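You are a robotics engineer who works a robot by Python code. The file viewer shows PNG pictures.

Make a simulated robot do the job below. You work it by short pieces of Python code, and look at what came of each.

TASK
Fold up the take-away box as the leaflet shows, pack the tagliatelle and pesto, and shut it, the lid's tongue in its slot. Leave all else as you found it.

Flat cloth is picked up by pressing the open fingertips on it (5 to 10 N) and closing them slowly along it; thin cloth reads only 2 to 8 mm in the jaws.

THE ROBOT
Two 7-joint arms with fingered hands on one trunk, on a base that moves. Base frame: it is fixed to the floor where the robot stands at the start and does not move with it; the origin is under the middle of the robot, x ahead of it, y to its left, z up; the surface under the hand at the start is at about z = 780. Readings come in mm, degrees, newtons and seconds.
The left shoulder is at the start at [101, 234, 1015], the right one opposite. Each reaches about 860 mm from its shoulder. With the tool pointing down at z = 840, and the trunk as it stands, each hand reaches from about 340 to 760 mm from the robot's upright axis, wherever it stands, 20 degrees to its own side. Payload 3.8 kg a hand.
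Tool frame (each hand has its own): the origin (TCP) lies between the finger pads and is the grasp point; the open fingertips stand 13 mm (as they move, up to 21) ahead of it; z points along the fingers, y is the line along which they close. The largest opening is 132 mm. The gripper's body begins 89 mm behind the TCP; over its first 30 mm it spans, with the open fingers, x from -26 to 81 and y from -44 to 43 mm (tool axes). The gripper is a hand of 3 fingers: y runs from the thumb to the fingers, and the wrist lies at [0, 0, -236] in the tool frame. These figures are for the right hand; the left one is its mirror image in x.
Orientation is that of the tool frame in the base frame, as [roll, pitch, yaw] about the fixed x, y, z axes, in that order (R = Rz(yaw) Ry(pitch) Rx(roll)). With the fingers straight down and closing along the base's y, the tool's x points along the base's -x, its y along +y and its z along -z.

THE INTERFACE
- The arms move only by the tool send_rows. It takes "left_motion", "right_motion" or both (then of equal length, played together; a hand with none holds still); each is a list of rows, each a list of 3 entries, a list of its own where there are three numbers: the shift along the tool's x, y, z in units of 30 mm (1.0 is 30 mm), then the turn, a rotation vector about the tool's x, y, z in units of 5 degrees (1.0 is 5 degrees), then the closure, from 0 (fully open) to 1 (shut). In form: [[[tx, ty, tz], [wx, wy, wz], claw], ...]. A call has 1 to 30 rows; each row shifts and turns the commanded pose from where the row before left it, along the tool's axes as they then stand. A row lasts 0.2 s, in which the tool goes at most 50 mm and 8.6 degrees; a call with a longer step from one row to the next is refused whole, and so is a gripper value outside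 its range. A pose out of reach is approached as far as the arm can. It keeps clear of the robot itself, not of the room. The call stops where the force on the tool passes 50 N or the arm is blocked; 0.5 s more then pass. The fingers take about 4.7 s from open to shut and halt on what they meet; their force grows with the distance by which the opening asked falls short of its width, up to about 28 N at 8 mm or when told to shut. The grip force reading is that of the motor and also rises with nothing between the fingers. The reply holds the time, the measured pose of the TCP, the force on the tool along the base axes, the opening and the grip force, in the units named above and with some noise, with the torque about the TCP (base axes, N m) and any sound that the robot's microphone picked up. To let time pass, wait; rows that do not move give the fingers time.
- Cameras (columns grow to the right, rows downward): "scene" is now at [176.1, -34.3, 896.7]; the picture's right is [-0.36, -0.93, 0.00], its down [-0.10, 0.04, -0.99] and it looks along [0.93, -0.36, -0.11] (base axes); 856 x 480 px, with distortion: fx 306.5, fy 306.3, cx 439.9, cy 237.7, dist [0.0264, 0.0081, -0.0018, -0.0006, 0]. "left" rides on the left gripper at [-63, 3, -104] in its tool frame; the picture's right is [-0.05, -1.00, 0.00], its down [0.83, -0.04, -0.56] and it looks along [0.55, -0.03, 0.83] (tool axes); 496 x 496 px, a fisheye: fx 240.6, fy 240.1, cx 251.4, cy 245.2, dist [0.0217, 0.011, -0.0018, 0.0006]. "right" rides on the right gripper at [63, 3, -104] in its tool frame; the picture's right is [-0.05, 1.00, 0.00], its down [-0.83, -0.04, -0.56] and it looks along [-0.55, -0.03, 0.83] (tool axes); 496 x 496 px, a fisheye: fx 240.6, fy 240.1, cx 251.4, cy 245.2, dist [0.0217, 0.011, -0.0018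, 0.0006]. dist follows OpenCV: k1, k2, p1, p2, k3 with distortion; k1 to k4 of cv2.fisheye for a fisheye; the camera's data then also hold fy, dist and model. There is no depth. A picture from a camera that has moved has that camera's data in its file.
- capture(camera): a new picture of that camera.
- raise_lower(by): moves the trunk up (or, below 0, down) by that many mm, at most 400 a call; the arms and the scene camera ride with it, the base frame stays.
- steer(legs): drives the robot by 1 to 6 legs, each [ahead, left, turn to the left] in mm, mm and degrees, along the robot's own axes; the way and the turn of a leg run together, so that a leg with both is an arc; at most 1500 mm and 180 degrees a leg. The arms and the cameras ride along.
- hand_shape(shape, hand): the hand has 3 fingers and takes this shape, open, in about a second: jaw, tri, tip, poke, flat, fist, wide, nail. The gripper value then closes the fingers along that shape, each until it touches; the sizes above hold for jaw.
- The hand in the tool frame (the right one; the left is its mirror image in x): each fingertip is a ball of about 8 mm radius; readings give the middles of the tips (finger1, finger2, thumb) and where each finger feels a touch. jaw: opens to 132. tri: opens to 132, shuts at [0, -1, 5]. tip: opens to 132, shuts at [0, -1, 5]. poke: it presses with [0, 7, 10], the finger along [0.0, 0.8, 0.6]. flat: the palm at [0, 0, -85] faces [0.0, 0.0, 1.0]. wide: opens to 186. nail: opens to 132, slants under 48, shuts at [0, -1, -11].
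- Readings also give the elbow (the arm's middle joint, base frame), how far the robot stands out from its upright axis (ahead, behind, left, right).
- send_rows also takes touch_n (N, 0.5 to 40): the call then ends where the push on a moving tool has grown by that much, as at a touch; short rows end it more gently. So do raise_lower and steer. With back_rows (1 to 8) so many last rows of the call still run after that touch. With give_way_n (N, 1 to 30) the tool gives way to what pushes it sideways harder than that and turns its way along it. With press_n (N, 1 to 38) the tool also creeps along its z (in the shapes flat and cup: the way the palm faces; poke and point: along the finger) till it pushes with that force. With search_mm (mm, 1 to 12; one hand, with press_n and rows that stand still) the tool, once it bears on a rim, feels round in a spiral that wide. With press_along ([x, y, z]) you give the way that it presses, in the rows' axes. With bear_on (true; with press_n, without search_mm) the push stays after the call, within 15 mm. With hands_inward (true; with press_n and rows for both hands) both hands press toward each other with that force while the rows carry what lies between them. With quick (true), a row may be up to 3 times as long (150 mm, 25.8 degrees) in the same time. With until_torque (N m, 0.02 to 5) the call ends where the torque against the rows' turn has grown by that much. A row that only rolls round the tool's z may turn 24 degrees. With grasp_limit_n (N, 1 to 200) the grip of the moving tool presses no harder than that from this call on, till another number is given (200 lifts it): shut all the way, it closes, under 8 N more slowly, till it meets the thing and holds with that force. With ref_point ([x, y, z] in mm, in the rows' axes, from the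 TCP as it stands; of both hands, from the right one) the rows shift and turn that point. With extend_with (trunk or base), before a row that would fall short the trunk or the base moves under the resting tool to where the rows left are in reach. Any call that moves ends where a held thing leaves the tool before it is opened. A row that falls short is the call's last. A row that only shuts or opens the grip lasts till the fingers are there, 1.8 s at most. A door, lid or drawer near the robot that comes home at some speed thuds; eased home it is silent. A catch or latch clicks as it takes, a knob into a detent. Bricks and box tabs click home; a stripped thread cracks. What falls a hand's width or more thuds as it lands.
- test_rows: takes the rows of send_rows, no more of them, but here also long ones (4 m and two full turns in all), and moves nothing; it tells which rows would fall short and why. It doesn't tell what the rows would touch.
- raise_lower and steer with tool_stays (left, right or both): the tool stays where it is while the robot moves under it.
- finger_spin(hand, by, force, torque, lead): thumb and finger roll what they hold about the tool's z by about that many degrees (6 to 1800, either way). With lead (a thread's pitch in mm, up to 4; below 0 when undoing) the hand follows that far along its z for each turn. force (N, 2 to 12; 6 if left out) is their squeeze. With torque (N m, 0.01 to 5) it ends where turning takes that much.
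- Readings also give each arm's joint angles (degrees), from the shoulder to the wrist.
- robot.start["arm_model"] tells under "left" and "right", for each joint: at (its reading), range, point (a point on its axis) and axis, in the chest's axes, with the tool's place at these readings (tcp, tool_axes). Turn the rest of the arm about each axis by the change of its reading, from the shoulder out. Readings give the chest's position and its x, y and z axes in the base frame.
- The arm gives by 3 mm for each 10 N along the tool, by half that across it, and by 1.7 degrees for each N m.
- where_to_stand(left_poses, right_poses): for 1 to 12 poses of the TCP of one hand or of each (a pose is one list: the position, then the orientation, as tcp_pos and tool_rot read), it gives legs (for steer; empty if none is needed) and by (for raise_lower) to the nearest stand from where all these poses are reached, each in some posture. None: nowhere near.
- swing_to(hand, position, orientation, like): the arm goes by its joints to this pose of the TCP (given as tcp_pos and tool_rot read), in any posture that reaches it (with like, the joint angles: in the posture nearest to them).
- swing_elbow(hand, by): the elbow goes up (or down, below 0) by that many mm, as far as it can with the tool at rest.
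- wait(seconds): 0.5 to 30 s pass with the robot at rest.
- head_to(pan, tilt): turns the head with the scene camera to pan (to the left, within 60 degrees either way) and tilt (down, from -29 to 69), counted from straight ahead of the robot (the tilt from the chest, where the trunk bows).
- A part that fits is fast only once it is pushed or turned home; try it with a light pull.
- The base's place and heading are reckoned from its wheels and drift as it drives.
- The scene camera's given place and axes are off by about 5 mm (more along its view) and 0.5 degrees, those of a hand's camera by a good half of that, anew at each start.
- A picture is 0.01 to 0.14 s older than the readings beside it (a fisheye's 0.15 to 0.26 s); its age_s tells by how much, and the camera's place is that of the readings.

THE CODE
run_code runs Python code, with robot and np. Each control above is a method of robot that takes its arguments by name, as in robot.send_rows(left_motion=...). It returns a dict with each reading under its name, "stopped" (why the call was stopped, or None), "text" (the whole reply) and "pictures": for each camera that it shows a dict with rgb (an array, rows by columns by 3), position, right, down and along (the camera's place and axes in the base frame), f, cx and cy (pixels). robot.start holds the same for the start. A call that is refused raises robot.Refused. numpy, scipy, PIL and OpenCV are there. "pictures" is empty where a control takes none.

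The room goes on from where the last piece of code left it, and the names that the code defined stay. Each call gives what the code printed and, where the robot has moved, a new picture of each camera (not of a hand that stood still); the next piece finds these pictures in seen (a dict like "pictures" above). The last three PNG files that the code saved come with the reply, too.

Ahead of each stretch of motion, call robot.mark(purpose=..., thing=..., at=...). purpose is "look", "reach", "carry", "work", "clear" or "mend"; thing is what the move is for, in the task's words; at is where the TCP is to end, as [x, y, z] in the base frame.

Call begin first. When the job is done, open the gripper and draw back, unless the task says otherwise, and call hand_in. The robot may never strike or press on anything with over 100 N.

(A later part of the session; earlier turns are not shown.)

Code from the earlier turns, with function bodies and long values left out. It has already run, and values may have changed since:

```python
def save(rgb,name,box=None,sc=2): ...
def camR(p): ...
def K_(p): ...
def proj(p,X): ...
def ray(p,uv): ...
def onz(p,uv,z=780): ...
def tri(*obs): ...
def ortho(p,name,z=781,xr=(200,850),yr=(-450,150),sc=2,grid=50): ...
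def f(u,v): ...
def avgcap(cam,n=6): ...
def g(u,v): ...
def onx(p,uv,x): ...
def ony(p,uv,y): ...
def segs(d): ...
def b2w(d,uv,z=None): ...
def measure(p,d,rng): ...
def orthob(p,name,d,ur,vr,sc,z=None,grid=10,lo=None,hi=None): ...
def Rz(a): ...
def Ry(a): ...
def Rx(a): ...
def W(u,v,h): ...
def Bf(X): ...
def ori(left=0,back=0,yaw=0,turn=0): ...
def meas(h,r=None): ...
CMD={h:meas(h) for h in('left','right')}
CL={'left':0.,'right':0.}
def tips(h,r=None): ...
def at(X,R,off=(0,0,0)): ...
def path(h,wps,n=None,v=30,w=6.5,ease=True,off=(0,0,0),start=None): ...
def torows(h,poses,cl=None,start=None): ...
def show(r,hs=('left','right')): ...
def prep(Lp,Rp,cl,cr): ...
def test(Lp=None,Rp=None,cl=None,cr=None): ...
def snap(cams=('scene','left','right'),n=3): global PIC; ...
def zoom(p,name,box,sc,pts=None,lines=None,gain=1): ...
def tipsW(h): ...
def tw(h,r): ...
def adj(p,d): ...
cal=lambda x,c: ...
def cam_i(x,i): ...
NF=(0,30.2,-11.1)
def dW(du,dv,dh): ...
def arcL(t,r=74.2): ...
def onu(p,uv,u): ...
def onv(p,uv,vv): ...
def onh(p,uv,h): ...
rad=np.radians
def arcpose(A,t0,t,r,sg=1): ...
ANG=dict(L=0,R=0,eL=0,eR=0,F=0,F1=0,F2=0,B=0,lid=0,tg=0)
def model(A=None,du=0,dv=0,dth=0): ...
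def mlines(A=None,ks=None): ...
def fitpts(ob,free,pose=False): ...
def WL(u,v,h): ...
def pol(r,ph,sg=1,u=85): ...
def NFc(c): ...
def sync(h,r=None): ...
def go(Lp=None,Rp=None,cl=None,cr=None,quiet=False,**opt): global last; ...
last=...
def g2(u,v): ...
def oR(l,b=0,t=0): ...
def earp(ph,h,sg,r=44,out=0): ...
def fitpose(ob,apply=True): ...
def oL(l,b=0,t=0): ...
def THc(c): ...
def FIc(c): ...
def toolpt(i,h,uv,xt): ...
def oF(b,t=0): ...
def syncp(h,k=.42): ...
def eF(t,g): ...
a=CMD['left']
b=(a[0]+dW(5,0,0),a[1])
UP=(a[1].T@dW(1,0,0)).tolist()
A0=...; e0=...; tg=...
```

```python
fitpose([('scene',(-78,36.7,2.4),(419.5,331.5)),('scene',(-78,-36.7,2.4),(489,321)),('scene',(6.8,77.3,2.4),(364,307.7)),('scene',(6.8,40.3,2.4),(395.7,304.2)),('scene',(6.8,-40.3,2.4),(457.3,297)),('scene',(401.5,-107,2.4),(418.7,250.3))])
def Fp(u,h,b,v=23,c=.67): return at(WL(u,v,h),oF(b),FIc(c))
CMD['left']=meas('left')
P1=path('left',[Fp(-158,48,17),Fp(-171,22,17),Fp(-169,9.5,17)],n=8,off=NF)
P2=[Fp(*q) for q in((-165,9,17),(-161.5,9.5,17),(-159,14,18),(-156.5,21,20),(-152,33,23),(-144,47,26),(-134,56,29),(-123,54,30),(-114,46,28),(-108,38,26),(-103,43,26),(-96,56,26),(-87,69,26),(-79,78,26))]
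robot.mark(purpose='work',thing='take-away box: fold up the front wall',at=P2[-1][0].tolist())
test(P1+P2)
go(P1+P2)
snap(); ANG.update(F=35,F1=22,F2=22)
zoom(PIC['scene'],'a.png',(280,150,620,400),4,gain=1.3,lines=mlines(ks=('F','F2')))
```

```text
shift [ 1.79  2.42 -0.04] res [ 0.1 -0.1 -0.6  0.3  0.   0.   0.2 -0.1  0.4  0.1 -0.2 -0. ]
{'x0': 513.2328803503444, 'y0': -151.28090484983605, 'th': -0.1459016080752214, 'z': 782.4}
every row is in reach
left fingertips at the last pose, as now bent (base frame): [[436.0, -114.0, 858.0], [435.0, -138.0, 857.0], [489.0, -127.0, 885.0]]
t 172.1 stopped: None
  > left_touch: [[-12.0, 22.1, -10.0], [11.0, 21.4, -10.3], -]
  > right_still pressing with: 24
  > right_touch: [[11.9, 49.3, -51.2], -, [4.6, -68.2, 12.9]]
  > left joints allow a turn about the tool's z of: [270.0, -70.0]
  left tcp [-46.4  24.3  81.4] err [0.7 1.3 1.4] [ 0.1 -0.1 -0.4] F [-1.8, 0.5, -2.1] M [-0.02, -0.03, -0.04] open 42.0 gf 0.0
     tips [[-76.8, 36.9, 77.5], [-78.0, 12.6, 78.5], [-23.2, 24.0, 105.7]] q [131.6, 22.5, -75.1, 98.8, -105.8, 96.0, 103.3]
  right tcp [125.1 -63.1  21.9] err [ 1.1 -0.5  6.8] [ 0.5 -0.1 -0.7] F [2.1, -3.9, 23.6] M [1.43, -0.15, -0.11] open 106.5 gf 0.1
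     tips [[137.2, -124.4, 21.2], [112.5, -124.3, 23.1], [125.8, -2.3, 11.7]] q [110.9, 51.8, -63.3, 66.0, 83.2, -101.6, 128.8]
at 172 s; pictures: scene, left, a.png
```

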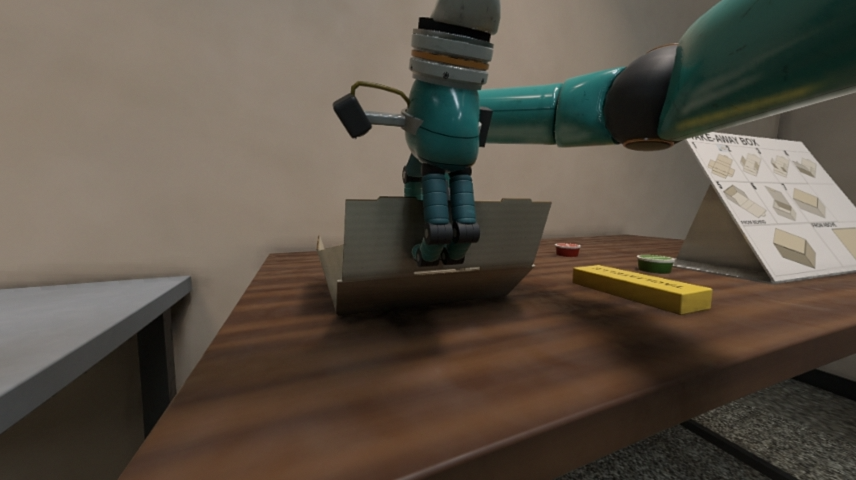

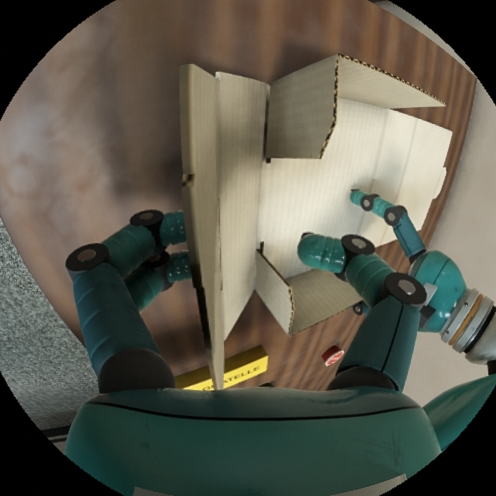

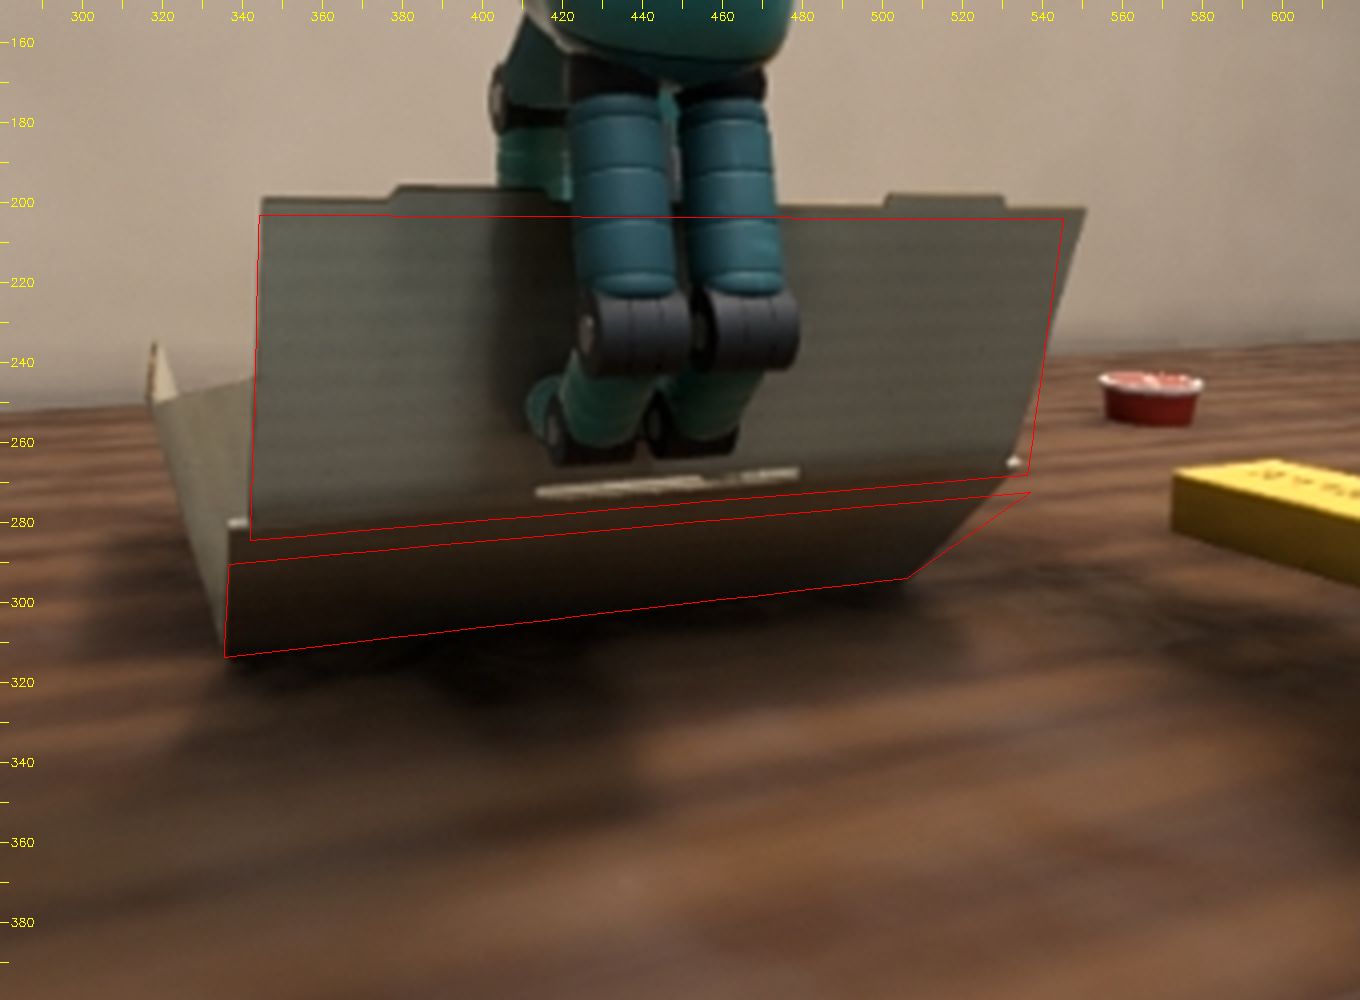

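```python
P=path('left',[Fp(1-109*np.cos(rad(p)),1.4+109*np.sin(rad(p)),b) for p,b in((55,27),(68,28),(80,29),(90,30),(97,30))],n=9,off=NF)
robot.mark(purpose='work',thing='take-away box: fold up the front wall',at=P[-1][0].tolist())
go(P+[P[-1]]*2)
snap(); ANG.update(F=90,F1=16,F2=16,eL=90,eR=90)
zoom(PIC['scene'],'a.png',(280,130,580,340),5,gain=1.3,lines=mlines(ks=('F','F2')))
zoom(PIC['left'],'b.png',(100,0,496,420),3,lines=mlines(ks=('L','eL','F2')))
```

```text
t 174.8 stopped: None
  > left_mean force: [-5.36, 0.1, 2.03]
  > left_touch: [[-13.8, 24.6, -3.4], [10.3, 25.4, -3.3], -]
  > right_mean force: [2.94, -3.04, 22.79]
  > right_still pressing with: 24
  > right_touch: [-, -, [5.2, -68.2, 12.7]]
  > left joints allow a turn about the tool's z of: [260.0, -100.0]
  left tcp [ 45.8  23.6 116.4] err [-0.1  0.6  2.6] [ 0.1 -0.  -0.2] F [-4.6, -0.5, 1.3] M [0.01, 0.05, 0.0] open 43.0 gf 0.0
     tips [[14.6, 35.6, 112.7], [14.7, 11.3, 110.9], [67.3, 23.4, 142.2]] q [133.5, 23.2, -75.3, 83.4, -108.7, 91.7, 88.3]
  right tcp [125.  -62.7  21.7] err [ 1.  -0.1  6.6] [ 0.4 -0.2 -0.6] F [2.3, -3.3, 23.1] M [1.46, -0.2, -0.2] open 104.0 gf 0.2
     tips [[137.2, -124.0, 21.1], [112.5, -124.0, 23.0], [125.1, -1.1, 12.3]] q [110.9, 51.6, -63.4, 65.9, 83.1, -101.6, 128.9]
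at 175 s; pictures: scene, left, a.png, b.png
```

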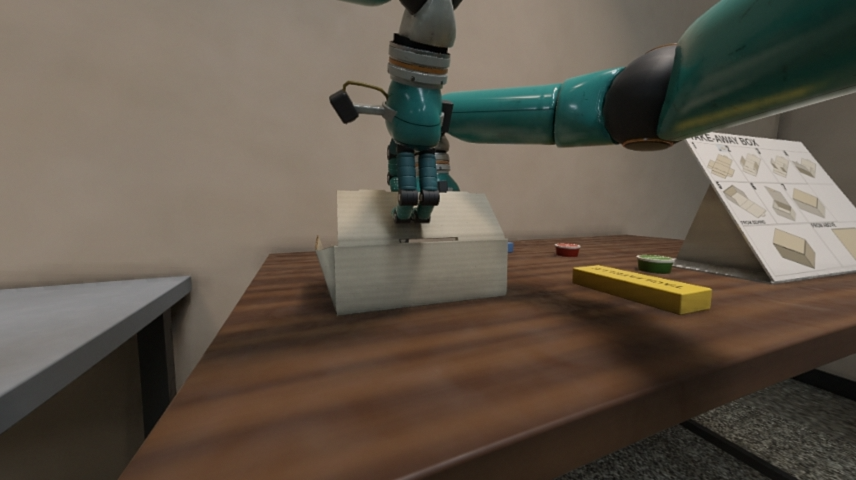

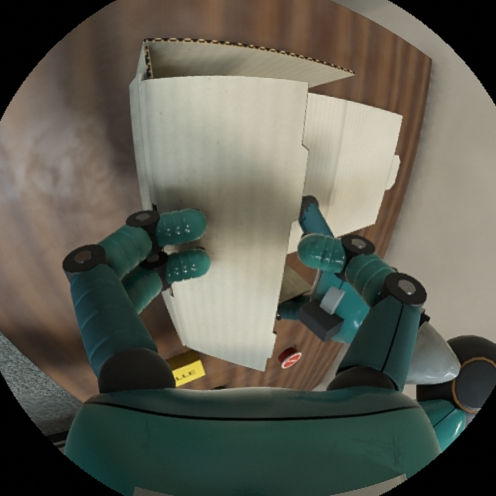

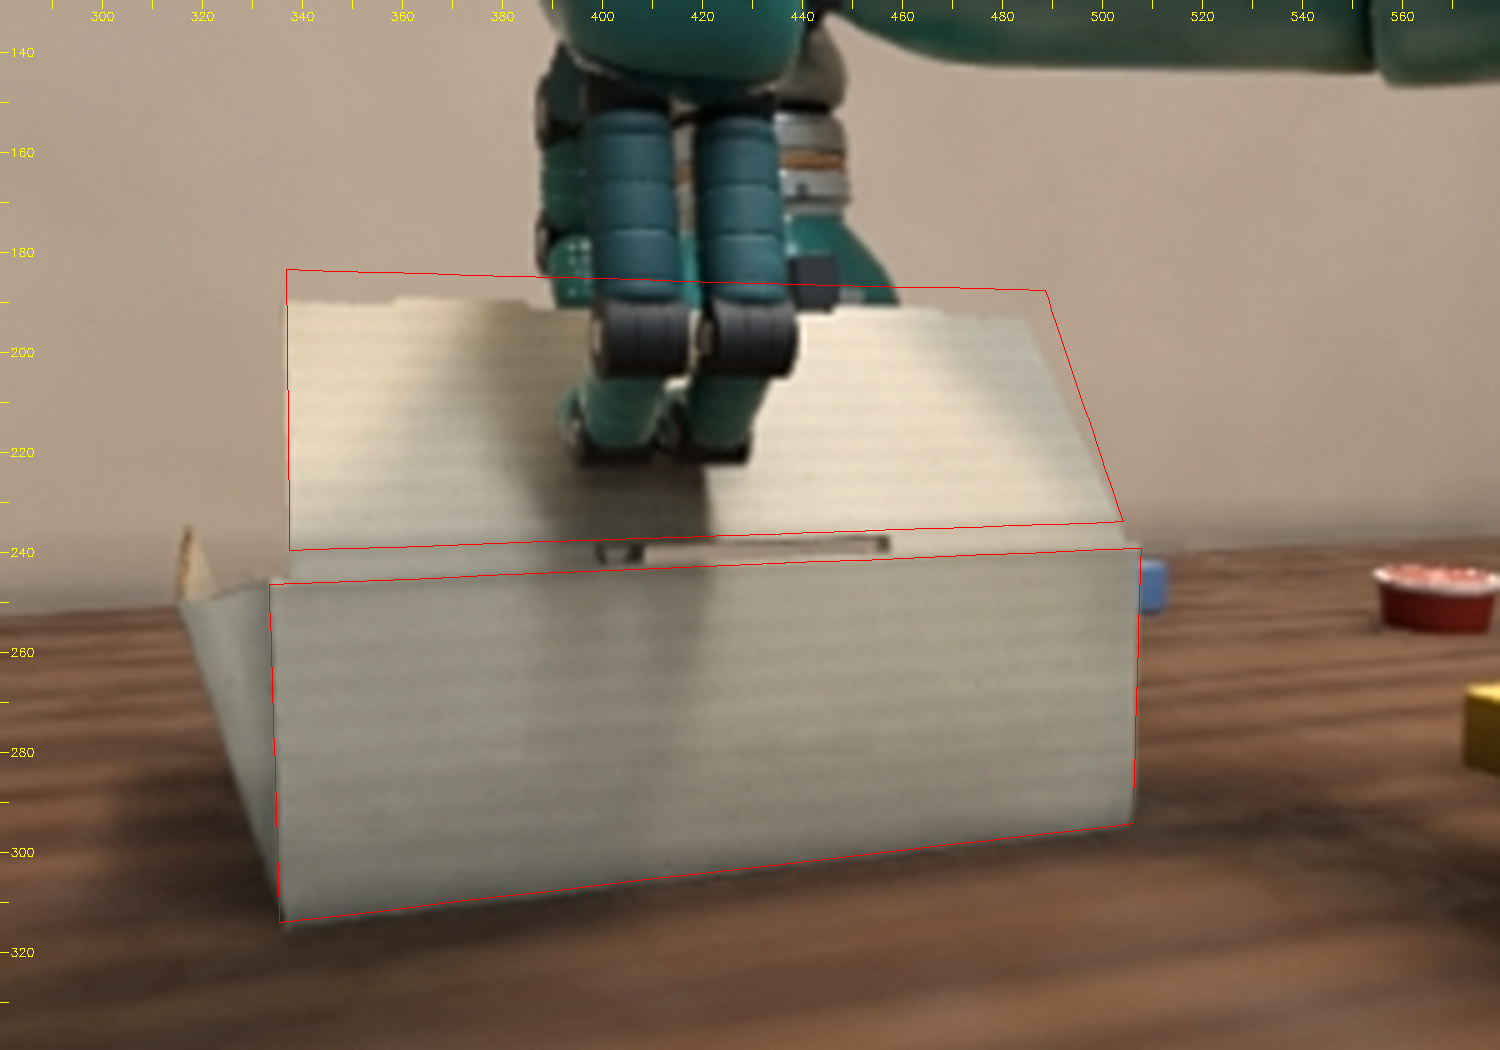

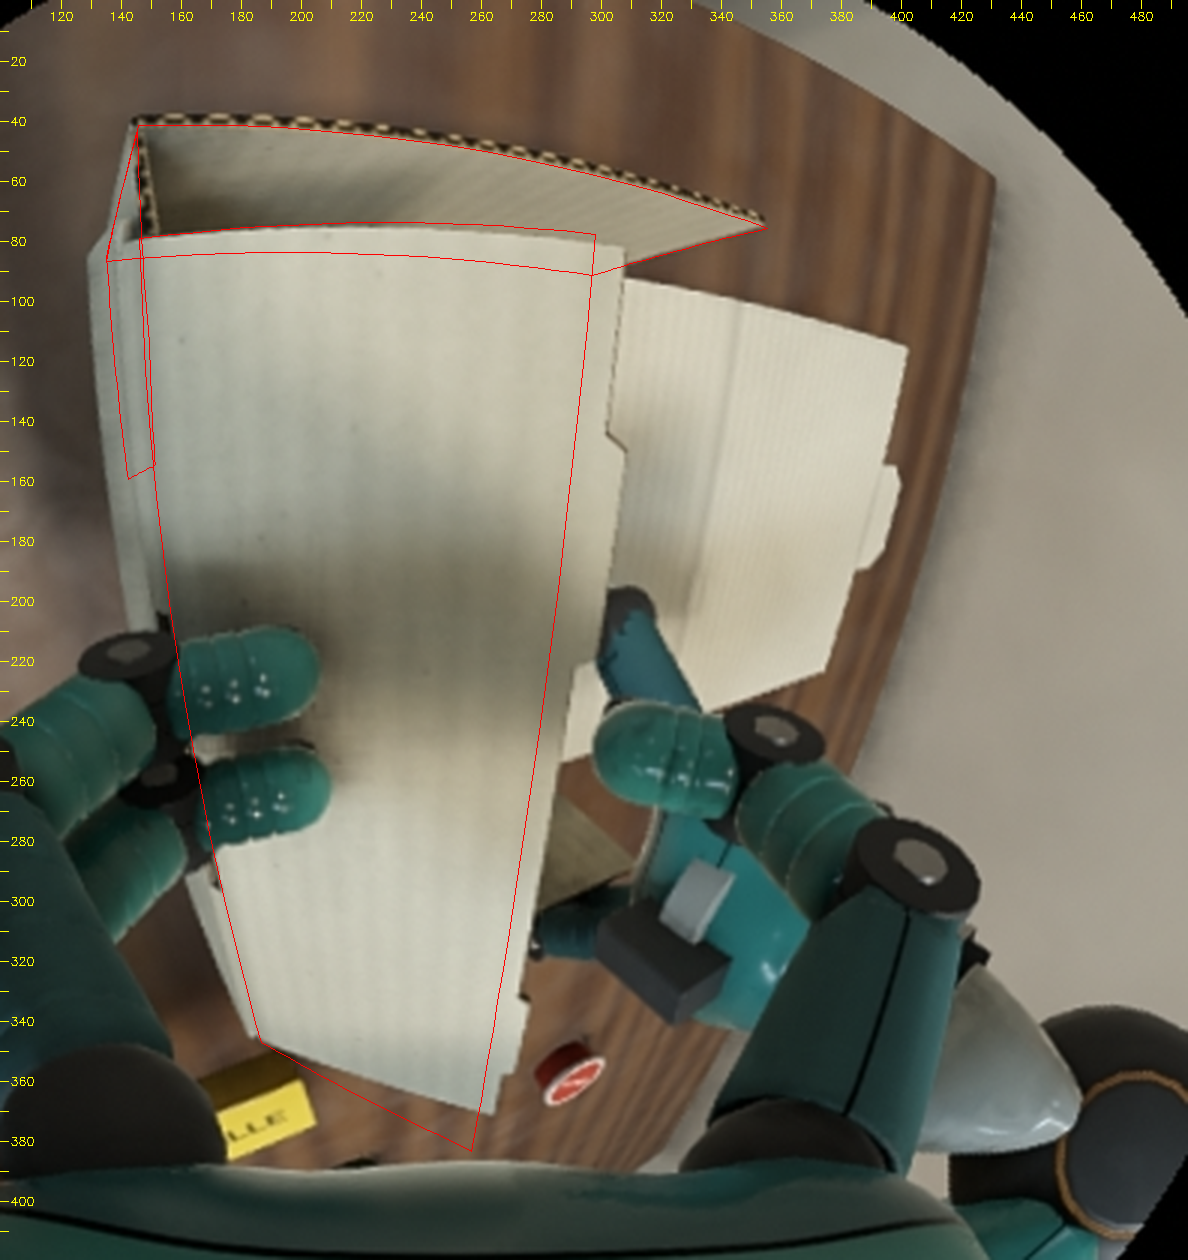

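```python
p=PIC['left']; P_,R=meas('right')
for uv in ((299,308.5),(309,298.5),(342,321),(333,331),(323,339.5),(298.5,317)):
    c=R.T@(p['position']-P_); v=R.T@ray(p,uv); q=c+v*(-9-c[1])/v[1]; X=Bf(P_+R@q); print(uv,q.round(0),X.round(0),np.hypot(X[0]-1.3,X[2]-76).round(0))
fitpts([('scene','F2',1,(337,189.5)),('scene','F2',2,(484.5,193)),('left','F2',1,(307.5,82)),('left','F2',2,(264,371)),('scene','F',2,(507.3,238))],['F','F1'])
zoom(PIC['right'],'a.png',(0,230,400,440),3.5,gain=1.3)
```

```text
(299, 308.5) [ -47.   -9. -106.] [ 83. -44. 128.] 97.0
(309, 298.5) [ -32.   -9. -102.] [ 97. -45. 124.] 107.0
(342, 321) [ -30.   -9. -135.] [102. -42. 156.] 129.0
(333, 331) [ -42.   -9. -137.] [ 89. -41. 159.] 121.0
(323, 339.5) [ -54.   -9. -138.] [ 78. -41. 161.] 114.0
(298.5, 317) [ -53.   -9. -112.] [ 77. -43. 135.] 96.0
{'F': 90.5, 'F1': 24.3} [-0.4  0.4  0.1 -0.1  0.4  0.3 -0.6  0.2  0.1  1.1]
at 175 s; pictures: a.png
```

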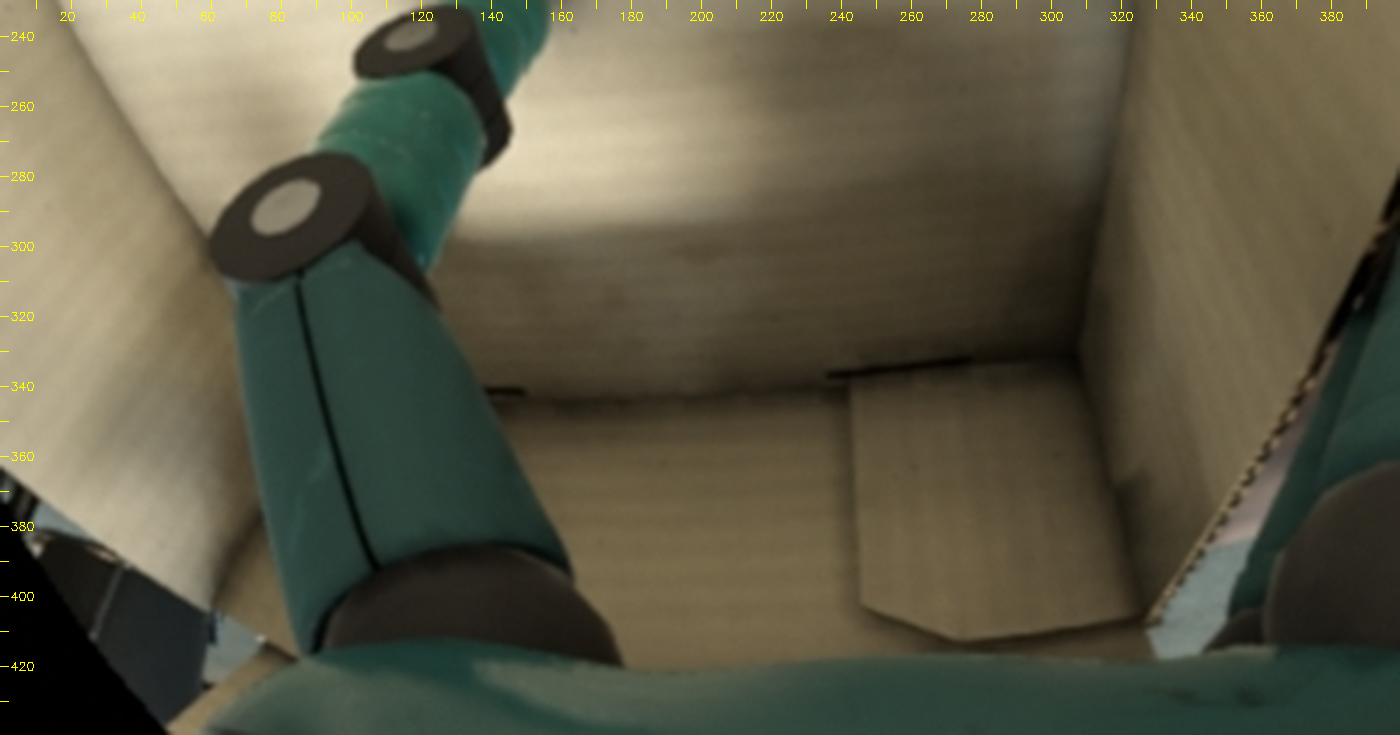

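```python
def dr(t): return np.array([-np.cos(rad(t)),np.sin(rad(t))])
def ballc(al,r,off=10.3): return np.array([.6,76])+7.25*dr(90+(al-90)/2)+r*dr(al)+off*np.array([-np.sin(rad(al)),-np.cos(rad(al))])
def Tp(u,h,b,c,v=23): return at(WL(u,v,h),oF(b),THc(c))
s1=[(135,30,32,.67),(141,30,35,.67),(147,29,36,.71),(150,28,36,.75),(152,27,35,.79),(153,26,35,.83),(153,25,34,.86),(153,23,32,.86)]
s2=[(153,57,26,.84),(154,55,24,.80),(155,54,23,.76),(156,53,23,.72),(157,51,23,.68),(159,50,24,.64),(163,49,25,.63),(168,48,25,.63),(172,47,24,.63),(174,47,24,.63)]
P=[Fp(*ballc(al,r,9.5),b,c=c) for al,r,b,c in s1]+[Tp(*ballc(al,r),b,c) for al,r,b,c in s2]
robot.mark(purpose='work',thing='take-away box: fold the inner wall over the ears',at=P[-1][0].tolist())
go(P+[P[-1]]*2,cl=[q[3] for q in s1+s2])
snap(); ANG.update(F=90.5,F1=42,F2=42)
zoom(PIC['scene'],'a.png',(290,170,530,330),6,gain=1.3,lines=mlines(ks=('F','F2')))
zoom(PIC['left'],'b.png',(60,0,456,420),3)
zoom(PIC['right'],'c.png',(0,230,400,440),3.5,gain=1.5)
```

```text
t 179.3 stopped: None
  > left_mean force: [-2.99, 3.89, 33.33]
  > left_touch: [[-12.5, 28.6, -3.0], [8.6, 28.5, -3.0], -]
  > right_mean force: [4.72, -3.85, 22.46]
  > right_still pressing with: 24
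  > right_touch: [[11.5, 48.6, -51.1], -, [4.8, -67.8, 12.1]]
  > left joints allow a turn about the tool's z of: [260.0, -100.0]
  left tcp [24.5 22.4 91.1] err [-0.2 -0.6 18.8] [-0.6  1.  -0.8] F [-2.2, 4.7, 34.5] M [0.08, 0.97, -0.11] open 47.3 gf 0.0
     tips [[-8.2, 34.6, 89.1], [-8.9, 10.3, 89.1], [52.1, 22.8, 114.5]] q [130.5, 22.6, -73.7, 82.9, -104.8, 92.0, 87.4]
  right tcp [125.3 -62.   21.3] err [1.3 0.6 6.2] [ 0.1 -0.4 -1.1] F [5.5, -4.5, 23.3] M [1.4, -0.2, -0.31] open 104.7 gf 0.1
     tips [[137.0, -123.4, 21.1], [112.3, -123.1, 22.9], [126.0, -0.4, 11.6]] q [110.8, 51.5, -63.5, 65.8, 82.9, -101.5, 129.1]
at 179 s; pictures: scene, left, a.png, b.png, c.png
```

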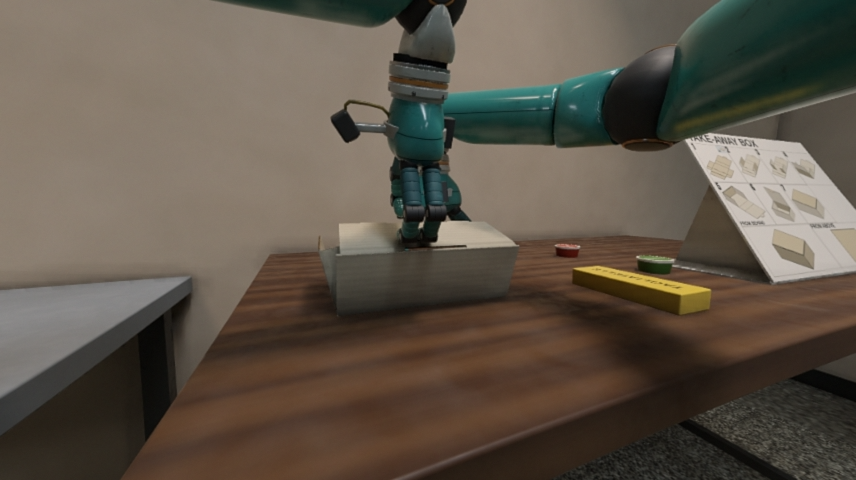

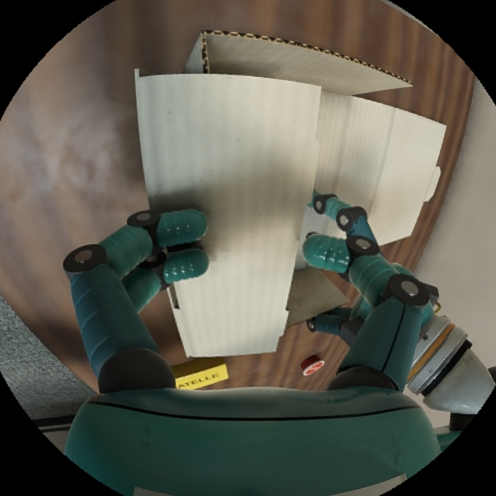

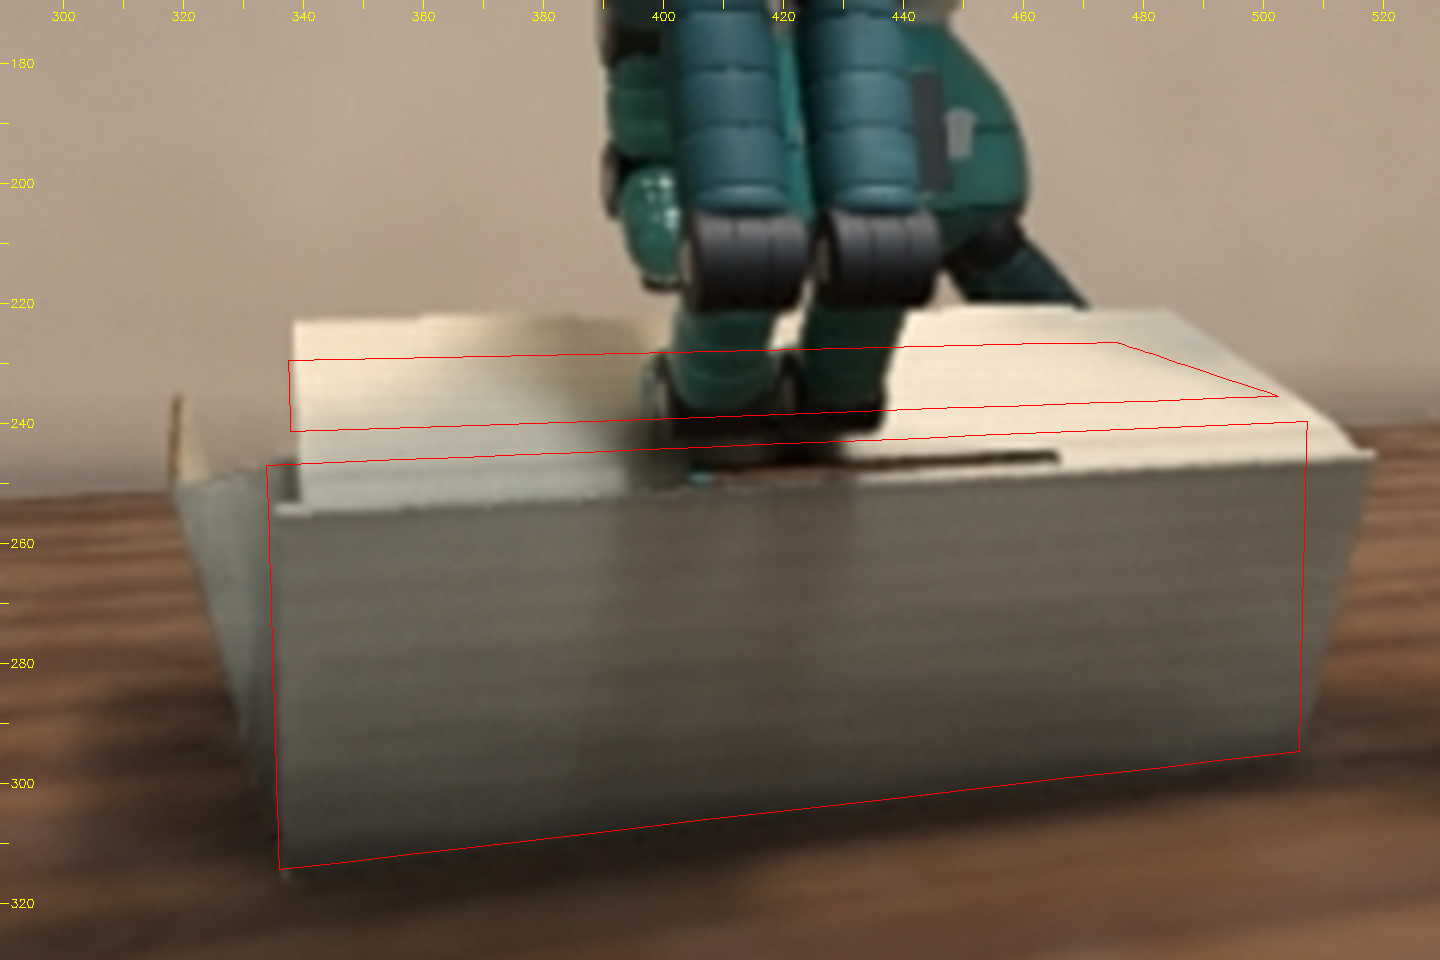

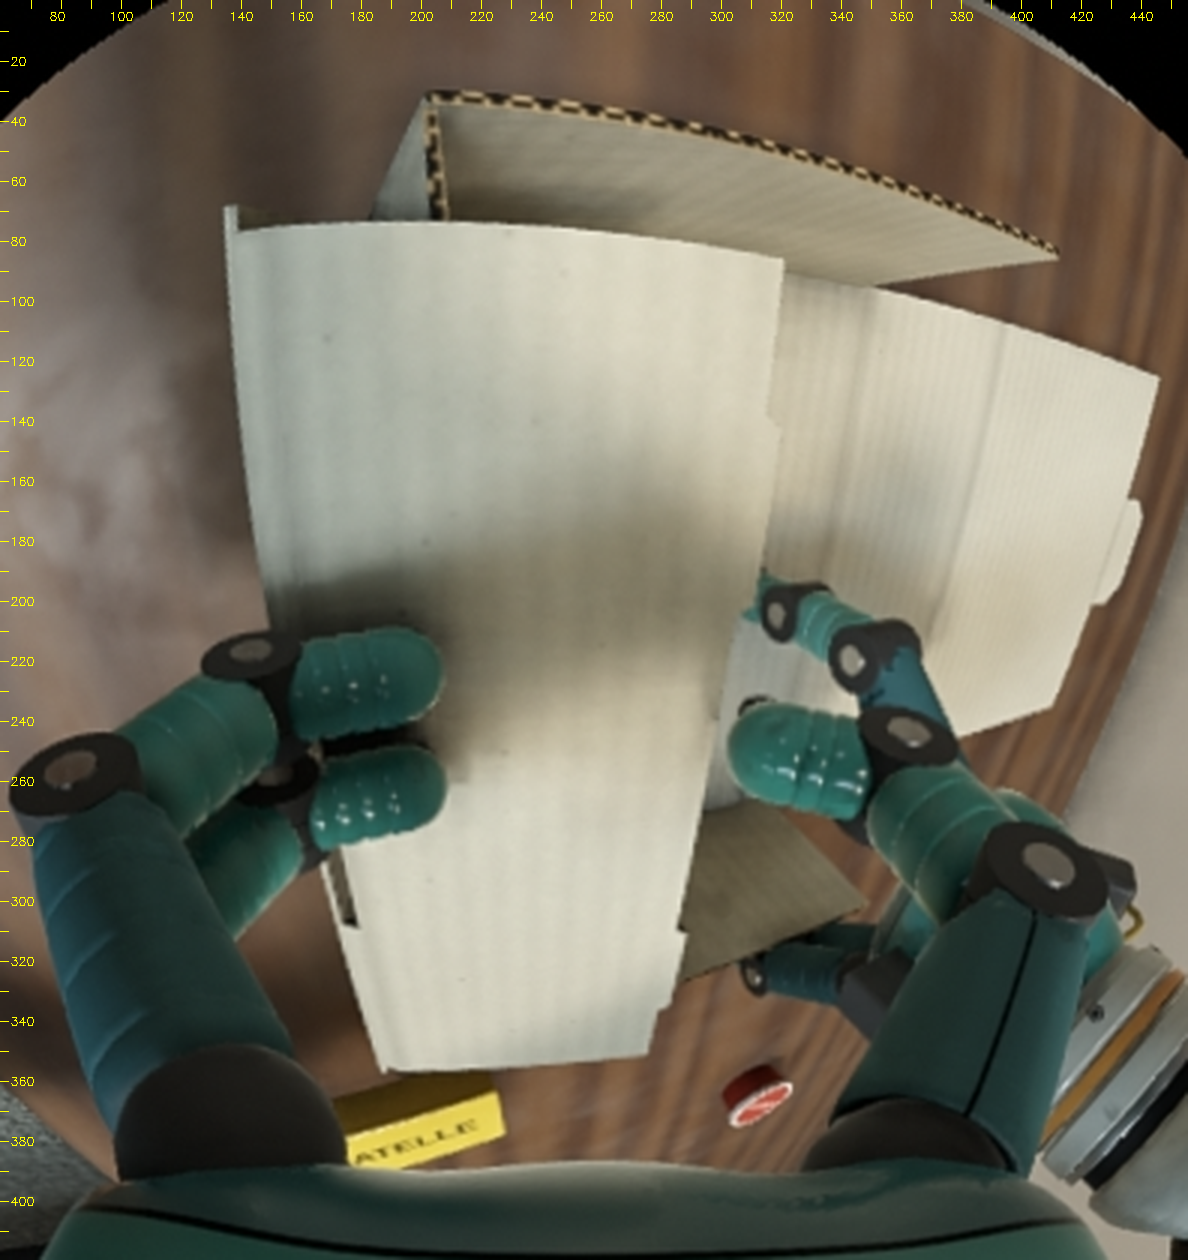

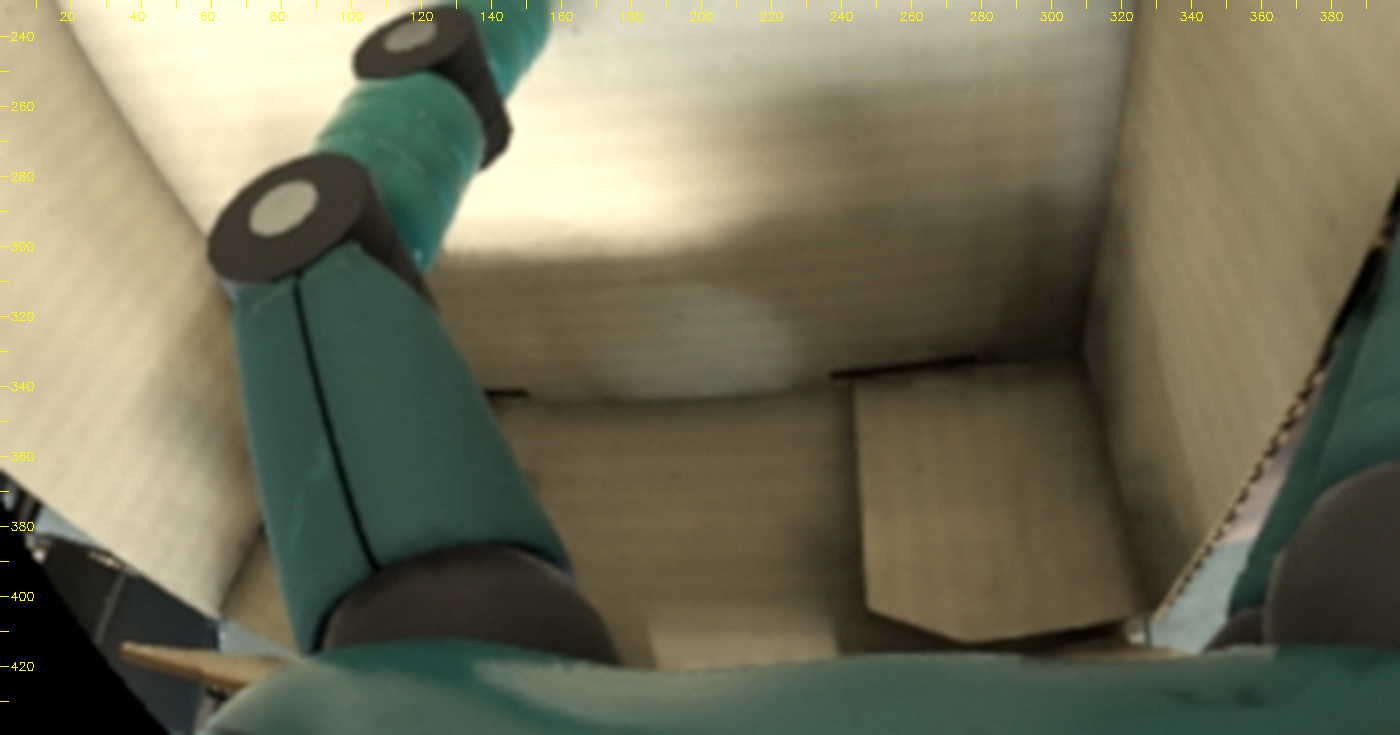

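```python
def oC(b,yaw=52): return ori(left=b,turn=yaw)
P=path('left',[Fp(-9,23,92,24,)[:0] or at(WL(-9,23,93),oC(24,90),FIc(.6)),at(WL(-16,27,106),oC(26,90),FIc(.58)),at(WL(-40,52,103),oC(28,86),FIc(.58)),at(WL(-64,90,92),oC(32,78),FIc(.58)),at(WL(-45,138,98),oC(42,65))],n=16)
robot.mark(purpose='mend',thing='take-away box: regrip the front wall at its left corner',at=P[-1][0].tolist())
go(P,cl=.58)
last=robot.hand_shape(shape='jaw',hand='left'); CL['left']=0
snap(); ANG.update(F=45,F1=19,F2=19,L=76,eL=88)
zoom(PIC['scene'],'a.png',(200,130,580,360),4,gain=1.3,lines=mlines(ks=('F','F2','L')))
zoom(PIC['left'],'b.png',(60,0,496,420),3,lines=mlines(ks=('F','F2','L','eL')))
```

```text
t 182.9 stopped: None
  > right_still pressing with: 24
  > right_touch: [-, -, [4.5, -67.8, 13.0]]
  > left joints allow a turn about the tool's z of: [280.0, -110.0]
  left tcp [-44.  139.3  97.8] err [1.  1.3 1. ] [-0.1 -0.2 -0.4] F [-1.3, 0.9, 0.6] M [0.05, -0.02, 0.04] open 55.2 gf 0.0
     tips [[-65.8, 163.4, 79.2], [-76.5, 141.3, 77.8], [-23.6, 130.3, 126.8]] q [123.0, 53.3, -74.1, 135.6, -123.6, 83.7, 87.8]
  right tcp [125.3 -62.2  21.5] err [1.3 0.4 6.4] [ 0.7 -0.2 -0.5] F [0.5, -4.3, 24.8] M [1.6, -0.18, -0.07] open 104.7 gf 0.1
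     tips [[137.6, -123.4, 20.6], [112.9, -123.5, 22.5], [125.3, -0.5, 12.4]] q [110.6, 51.6, -63.3, 65.8, 83.2, -101.4, 128.6]
at 184 s; pictures: scene, left, a.png, b.png
```

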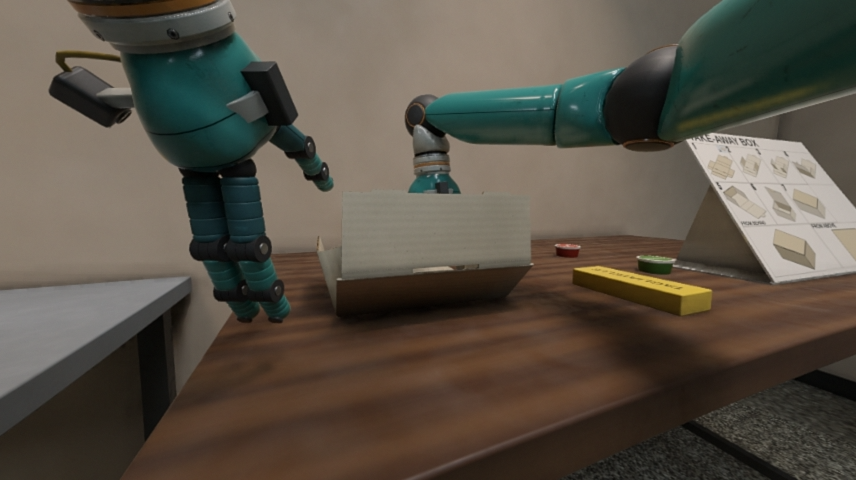

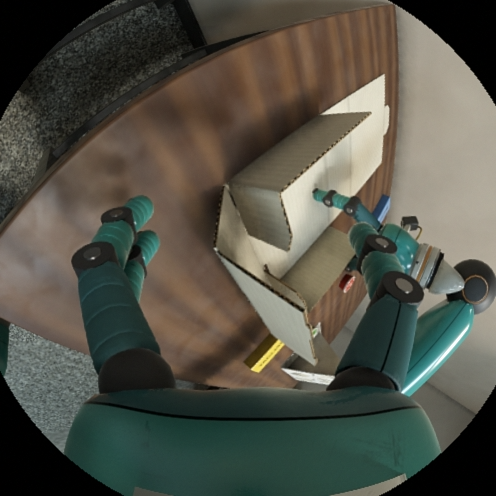

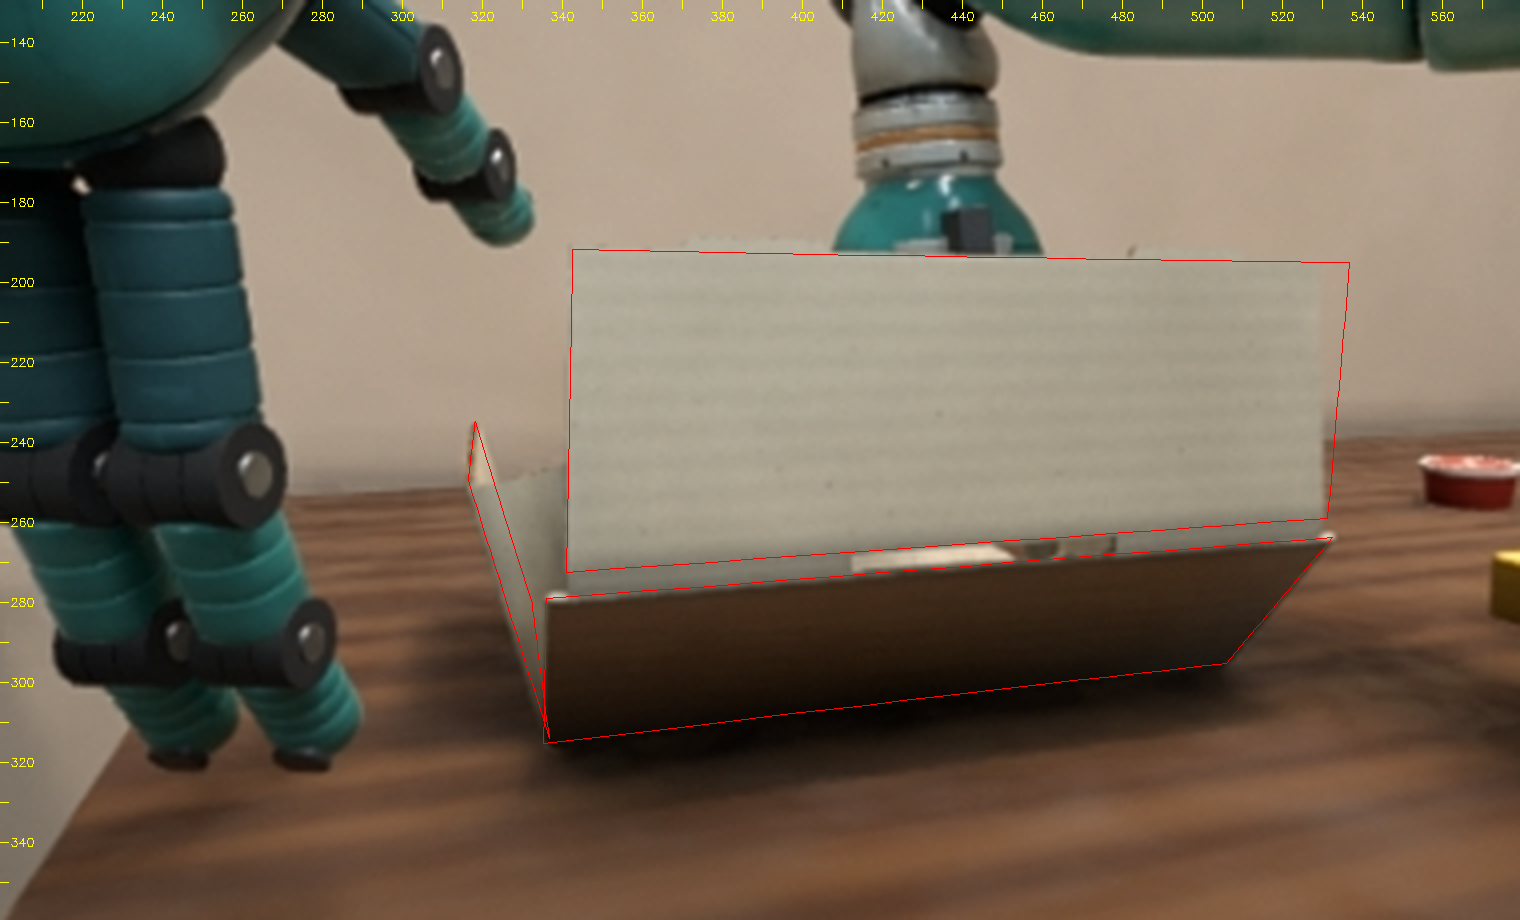

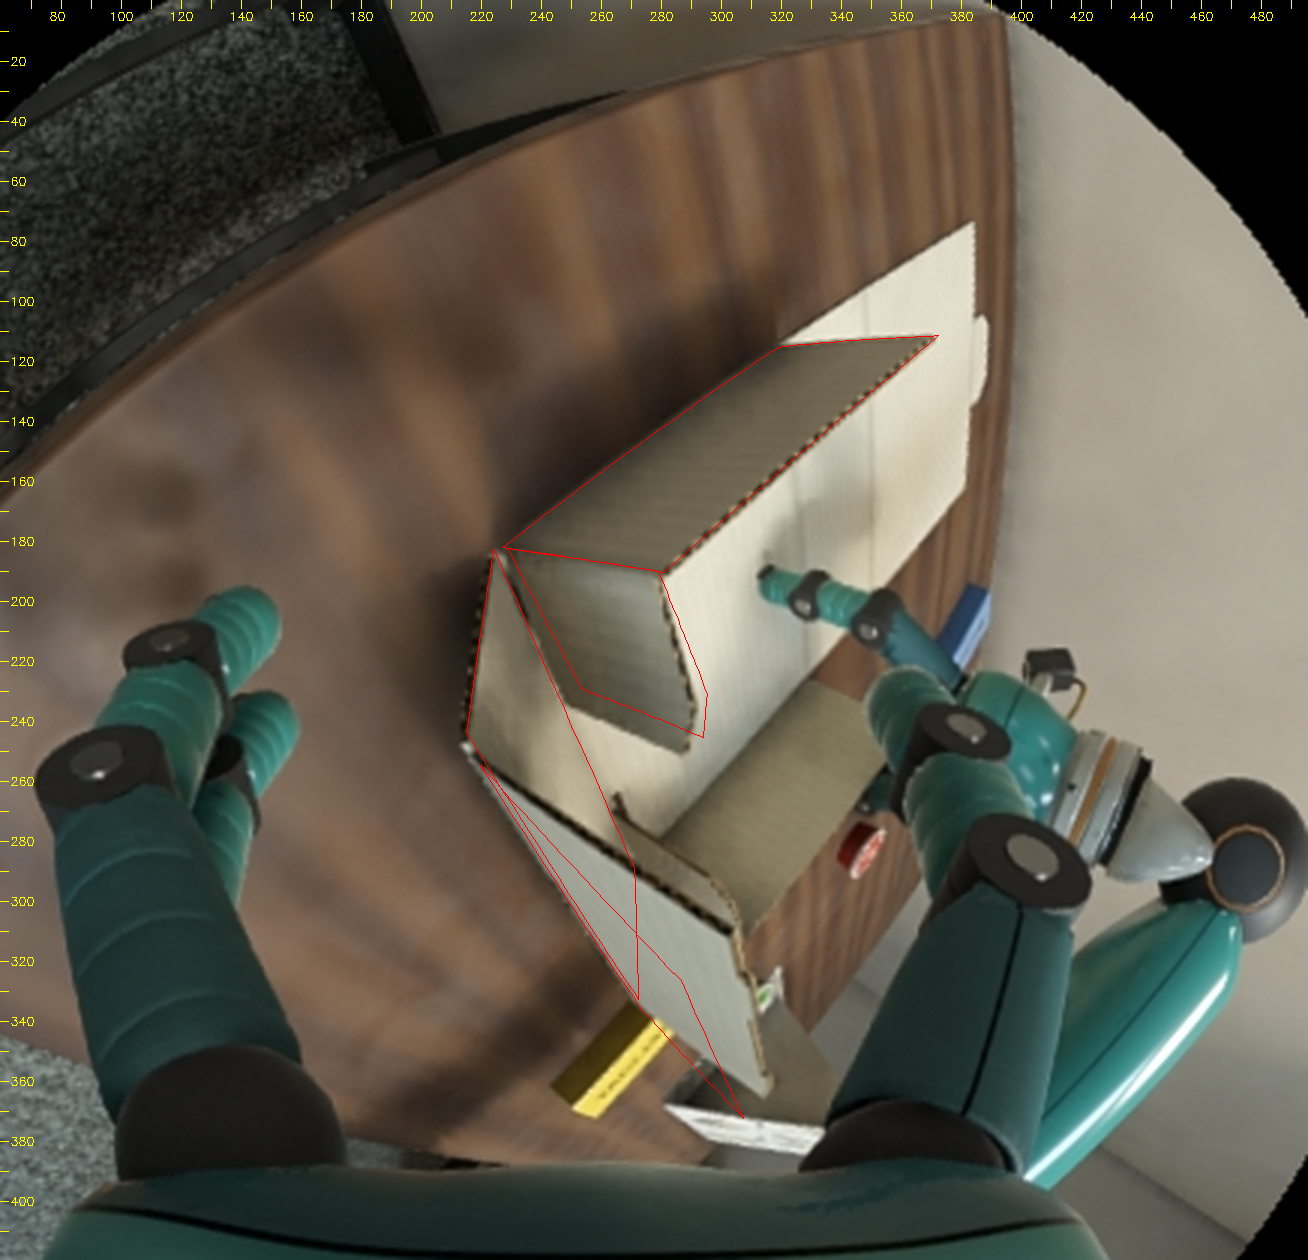

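```python
def JF(c): return np.array((0,74.3-66*c,5.))
def JT(c): return np.array((0,-(75-66*c),4.))
def Bp(t,v,b,c,r=43,gap=0): return at(WL(-r*np.cos(rad(t))-(9.1+gap)*np.sin(rad(t))+7.4,v+9.5,1.4+r*np.sin(rad(t))-(9.1+gap)*np.cos(rad(t))),oC(b),JF(c))
CMD['left']=meas('left')
P1=path('left',[at(WL(-60,128,30),oC(53,56),JF(0)),Bp(45,102,59,0,gap=2)],n=7,off=JF(0))
P2=[Bp(t,v,60,0) for t,v in((49,102),(56,103),(63,104),(70,105),(77,106),(82,106),(86,105),(88,103),(89,101),(90,99),(90,98.3))]
robot.mark(purpose='work',thing='take-away box: front wall and left wall upright',at=P2[-1][0].tolist())
r=test(P1+P2)
if 'every row' in r['text']:
    go(P1+P2+[P2[-1]]*2)
snap(); ANG.update(F=90,F1=24,F2=24,L=90,eL=90)
zoom(PIC['scene'],'a.png',(260,150,540,330),5,gain=1.3,lines=mlines(ks=('F','F2','L')))
zoom(PIC['left'],'b.png',(60,0,496,420),3,lines=mlines(ks=('F','F2','L','eL')))
```

```text
every row is in reach
left fingertips at the last pose, as now bent (base frame): [[519.0, -33.0, 823.0], [505.0, -53.0, 824.0], [570.0, -88.0, 952.0]]
t 188.0 stopped: None
  > left_mean force: [-3.39, 2.12, -1.37]
  > left_touch: [[-6.4, 70.3, 9.4], [8.3, 71.7, 8.4], -]
  > right_mean force: [1.13, -3.93, 24.99]
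  > right_still pressing with: 24
  > right_touch: [-, -, [4.5, -68.9, 13.0]]
  > left joints allow a turn about the tool's z of: [300.0, -150.0]
  left tcp [ 21.5  89.7 108.2] err [-2.6  2.1 -1.8] [0.4 0.6 0.3] F [-2.1, 2.5, -1.7] M [0.14, 0.15, 0.01] open 131.9 gf 0.0
     tips [[2.2, 119.8, 43.1], [-12.6, 100.9, 41.9], [54.3, 65.1, 170.9]] q [116.7, 54.4, -77.7, 127.9, -146.7, 63.3, 79.1]
  right tcp [125.3 -62.1  21.5] err [1.3 0.5 6.4] [ 0.7 -0.2 -0.5] F [0.9, -4.3, 25.5] M [1.57, -0.17, -0.1] open 104.4 gf 0.1
     tips [[137.6, -123.3, 20.6], [112.9, -123.4, 22.5], [125.3, -0.4, 12.4]] q [110.7, 51.6, -63.3, 65.8, 83.2, -101.5, 128.6]
at 188 s; pictures: scene, left, a.png, b.png
```

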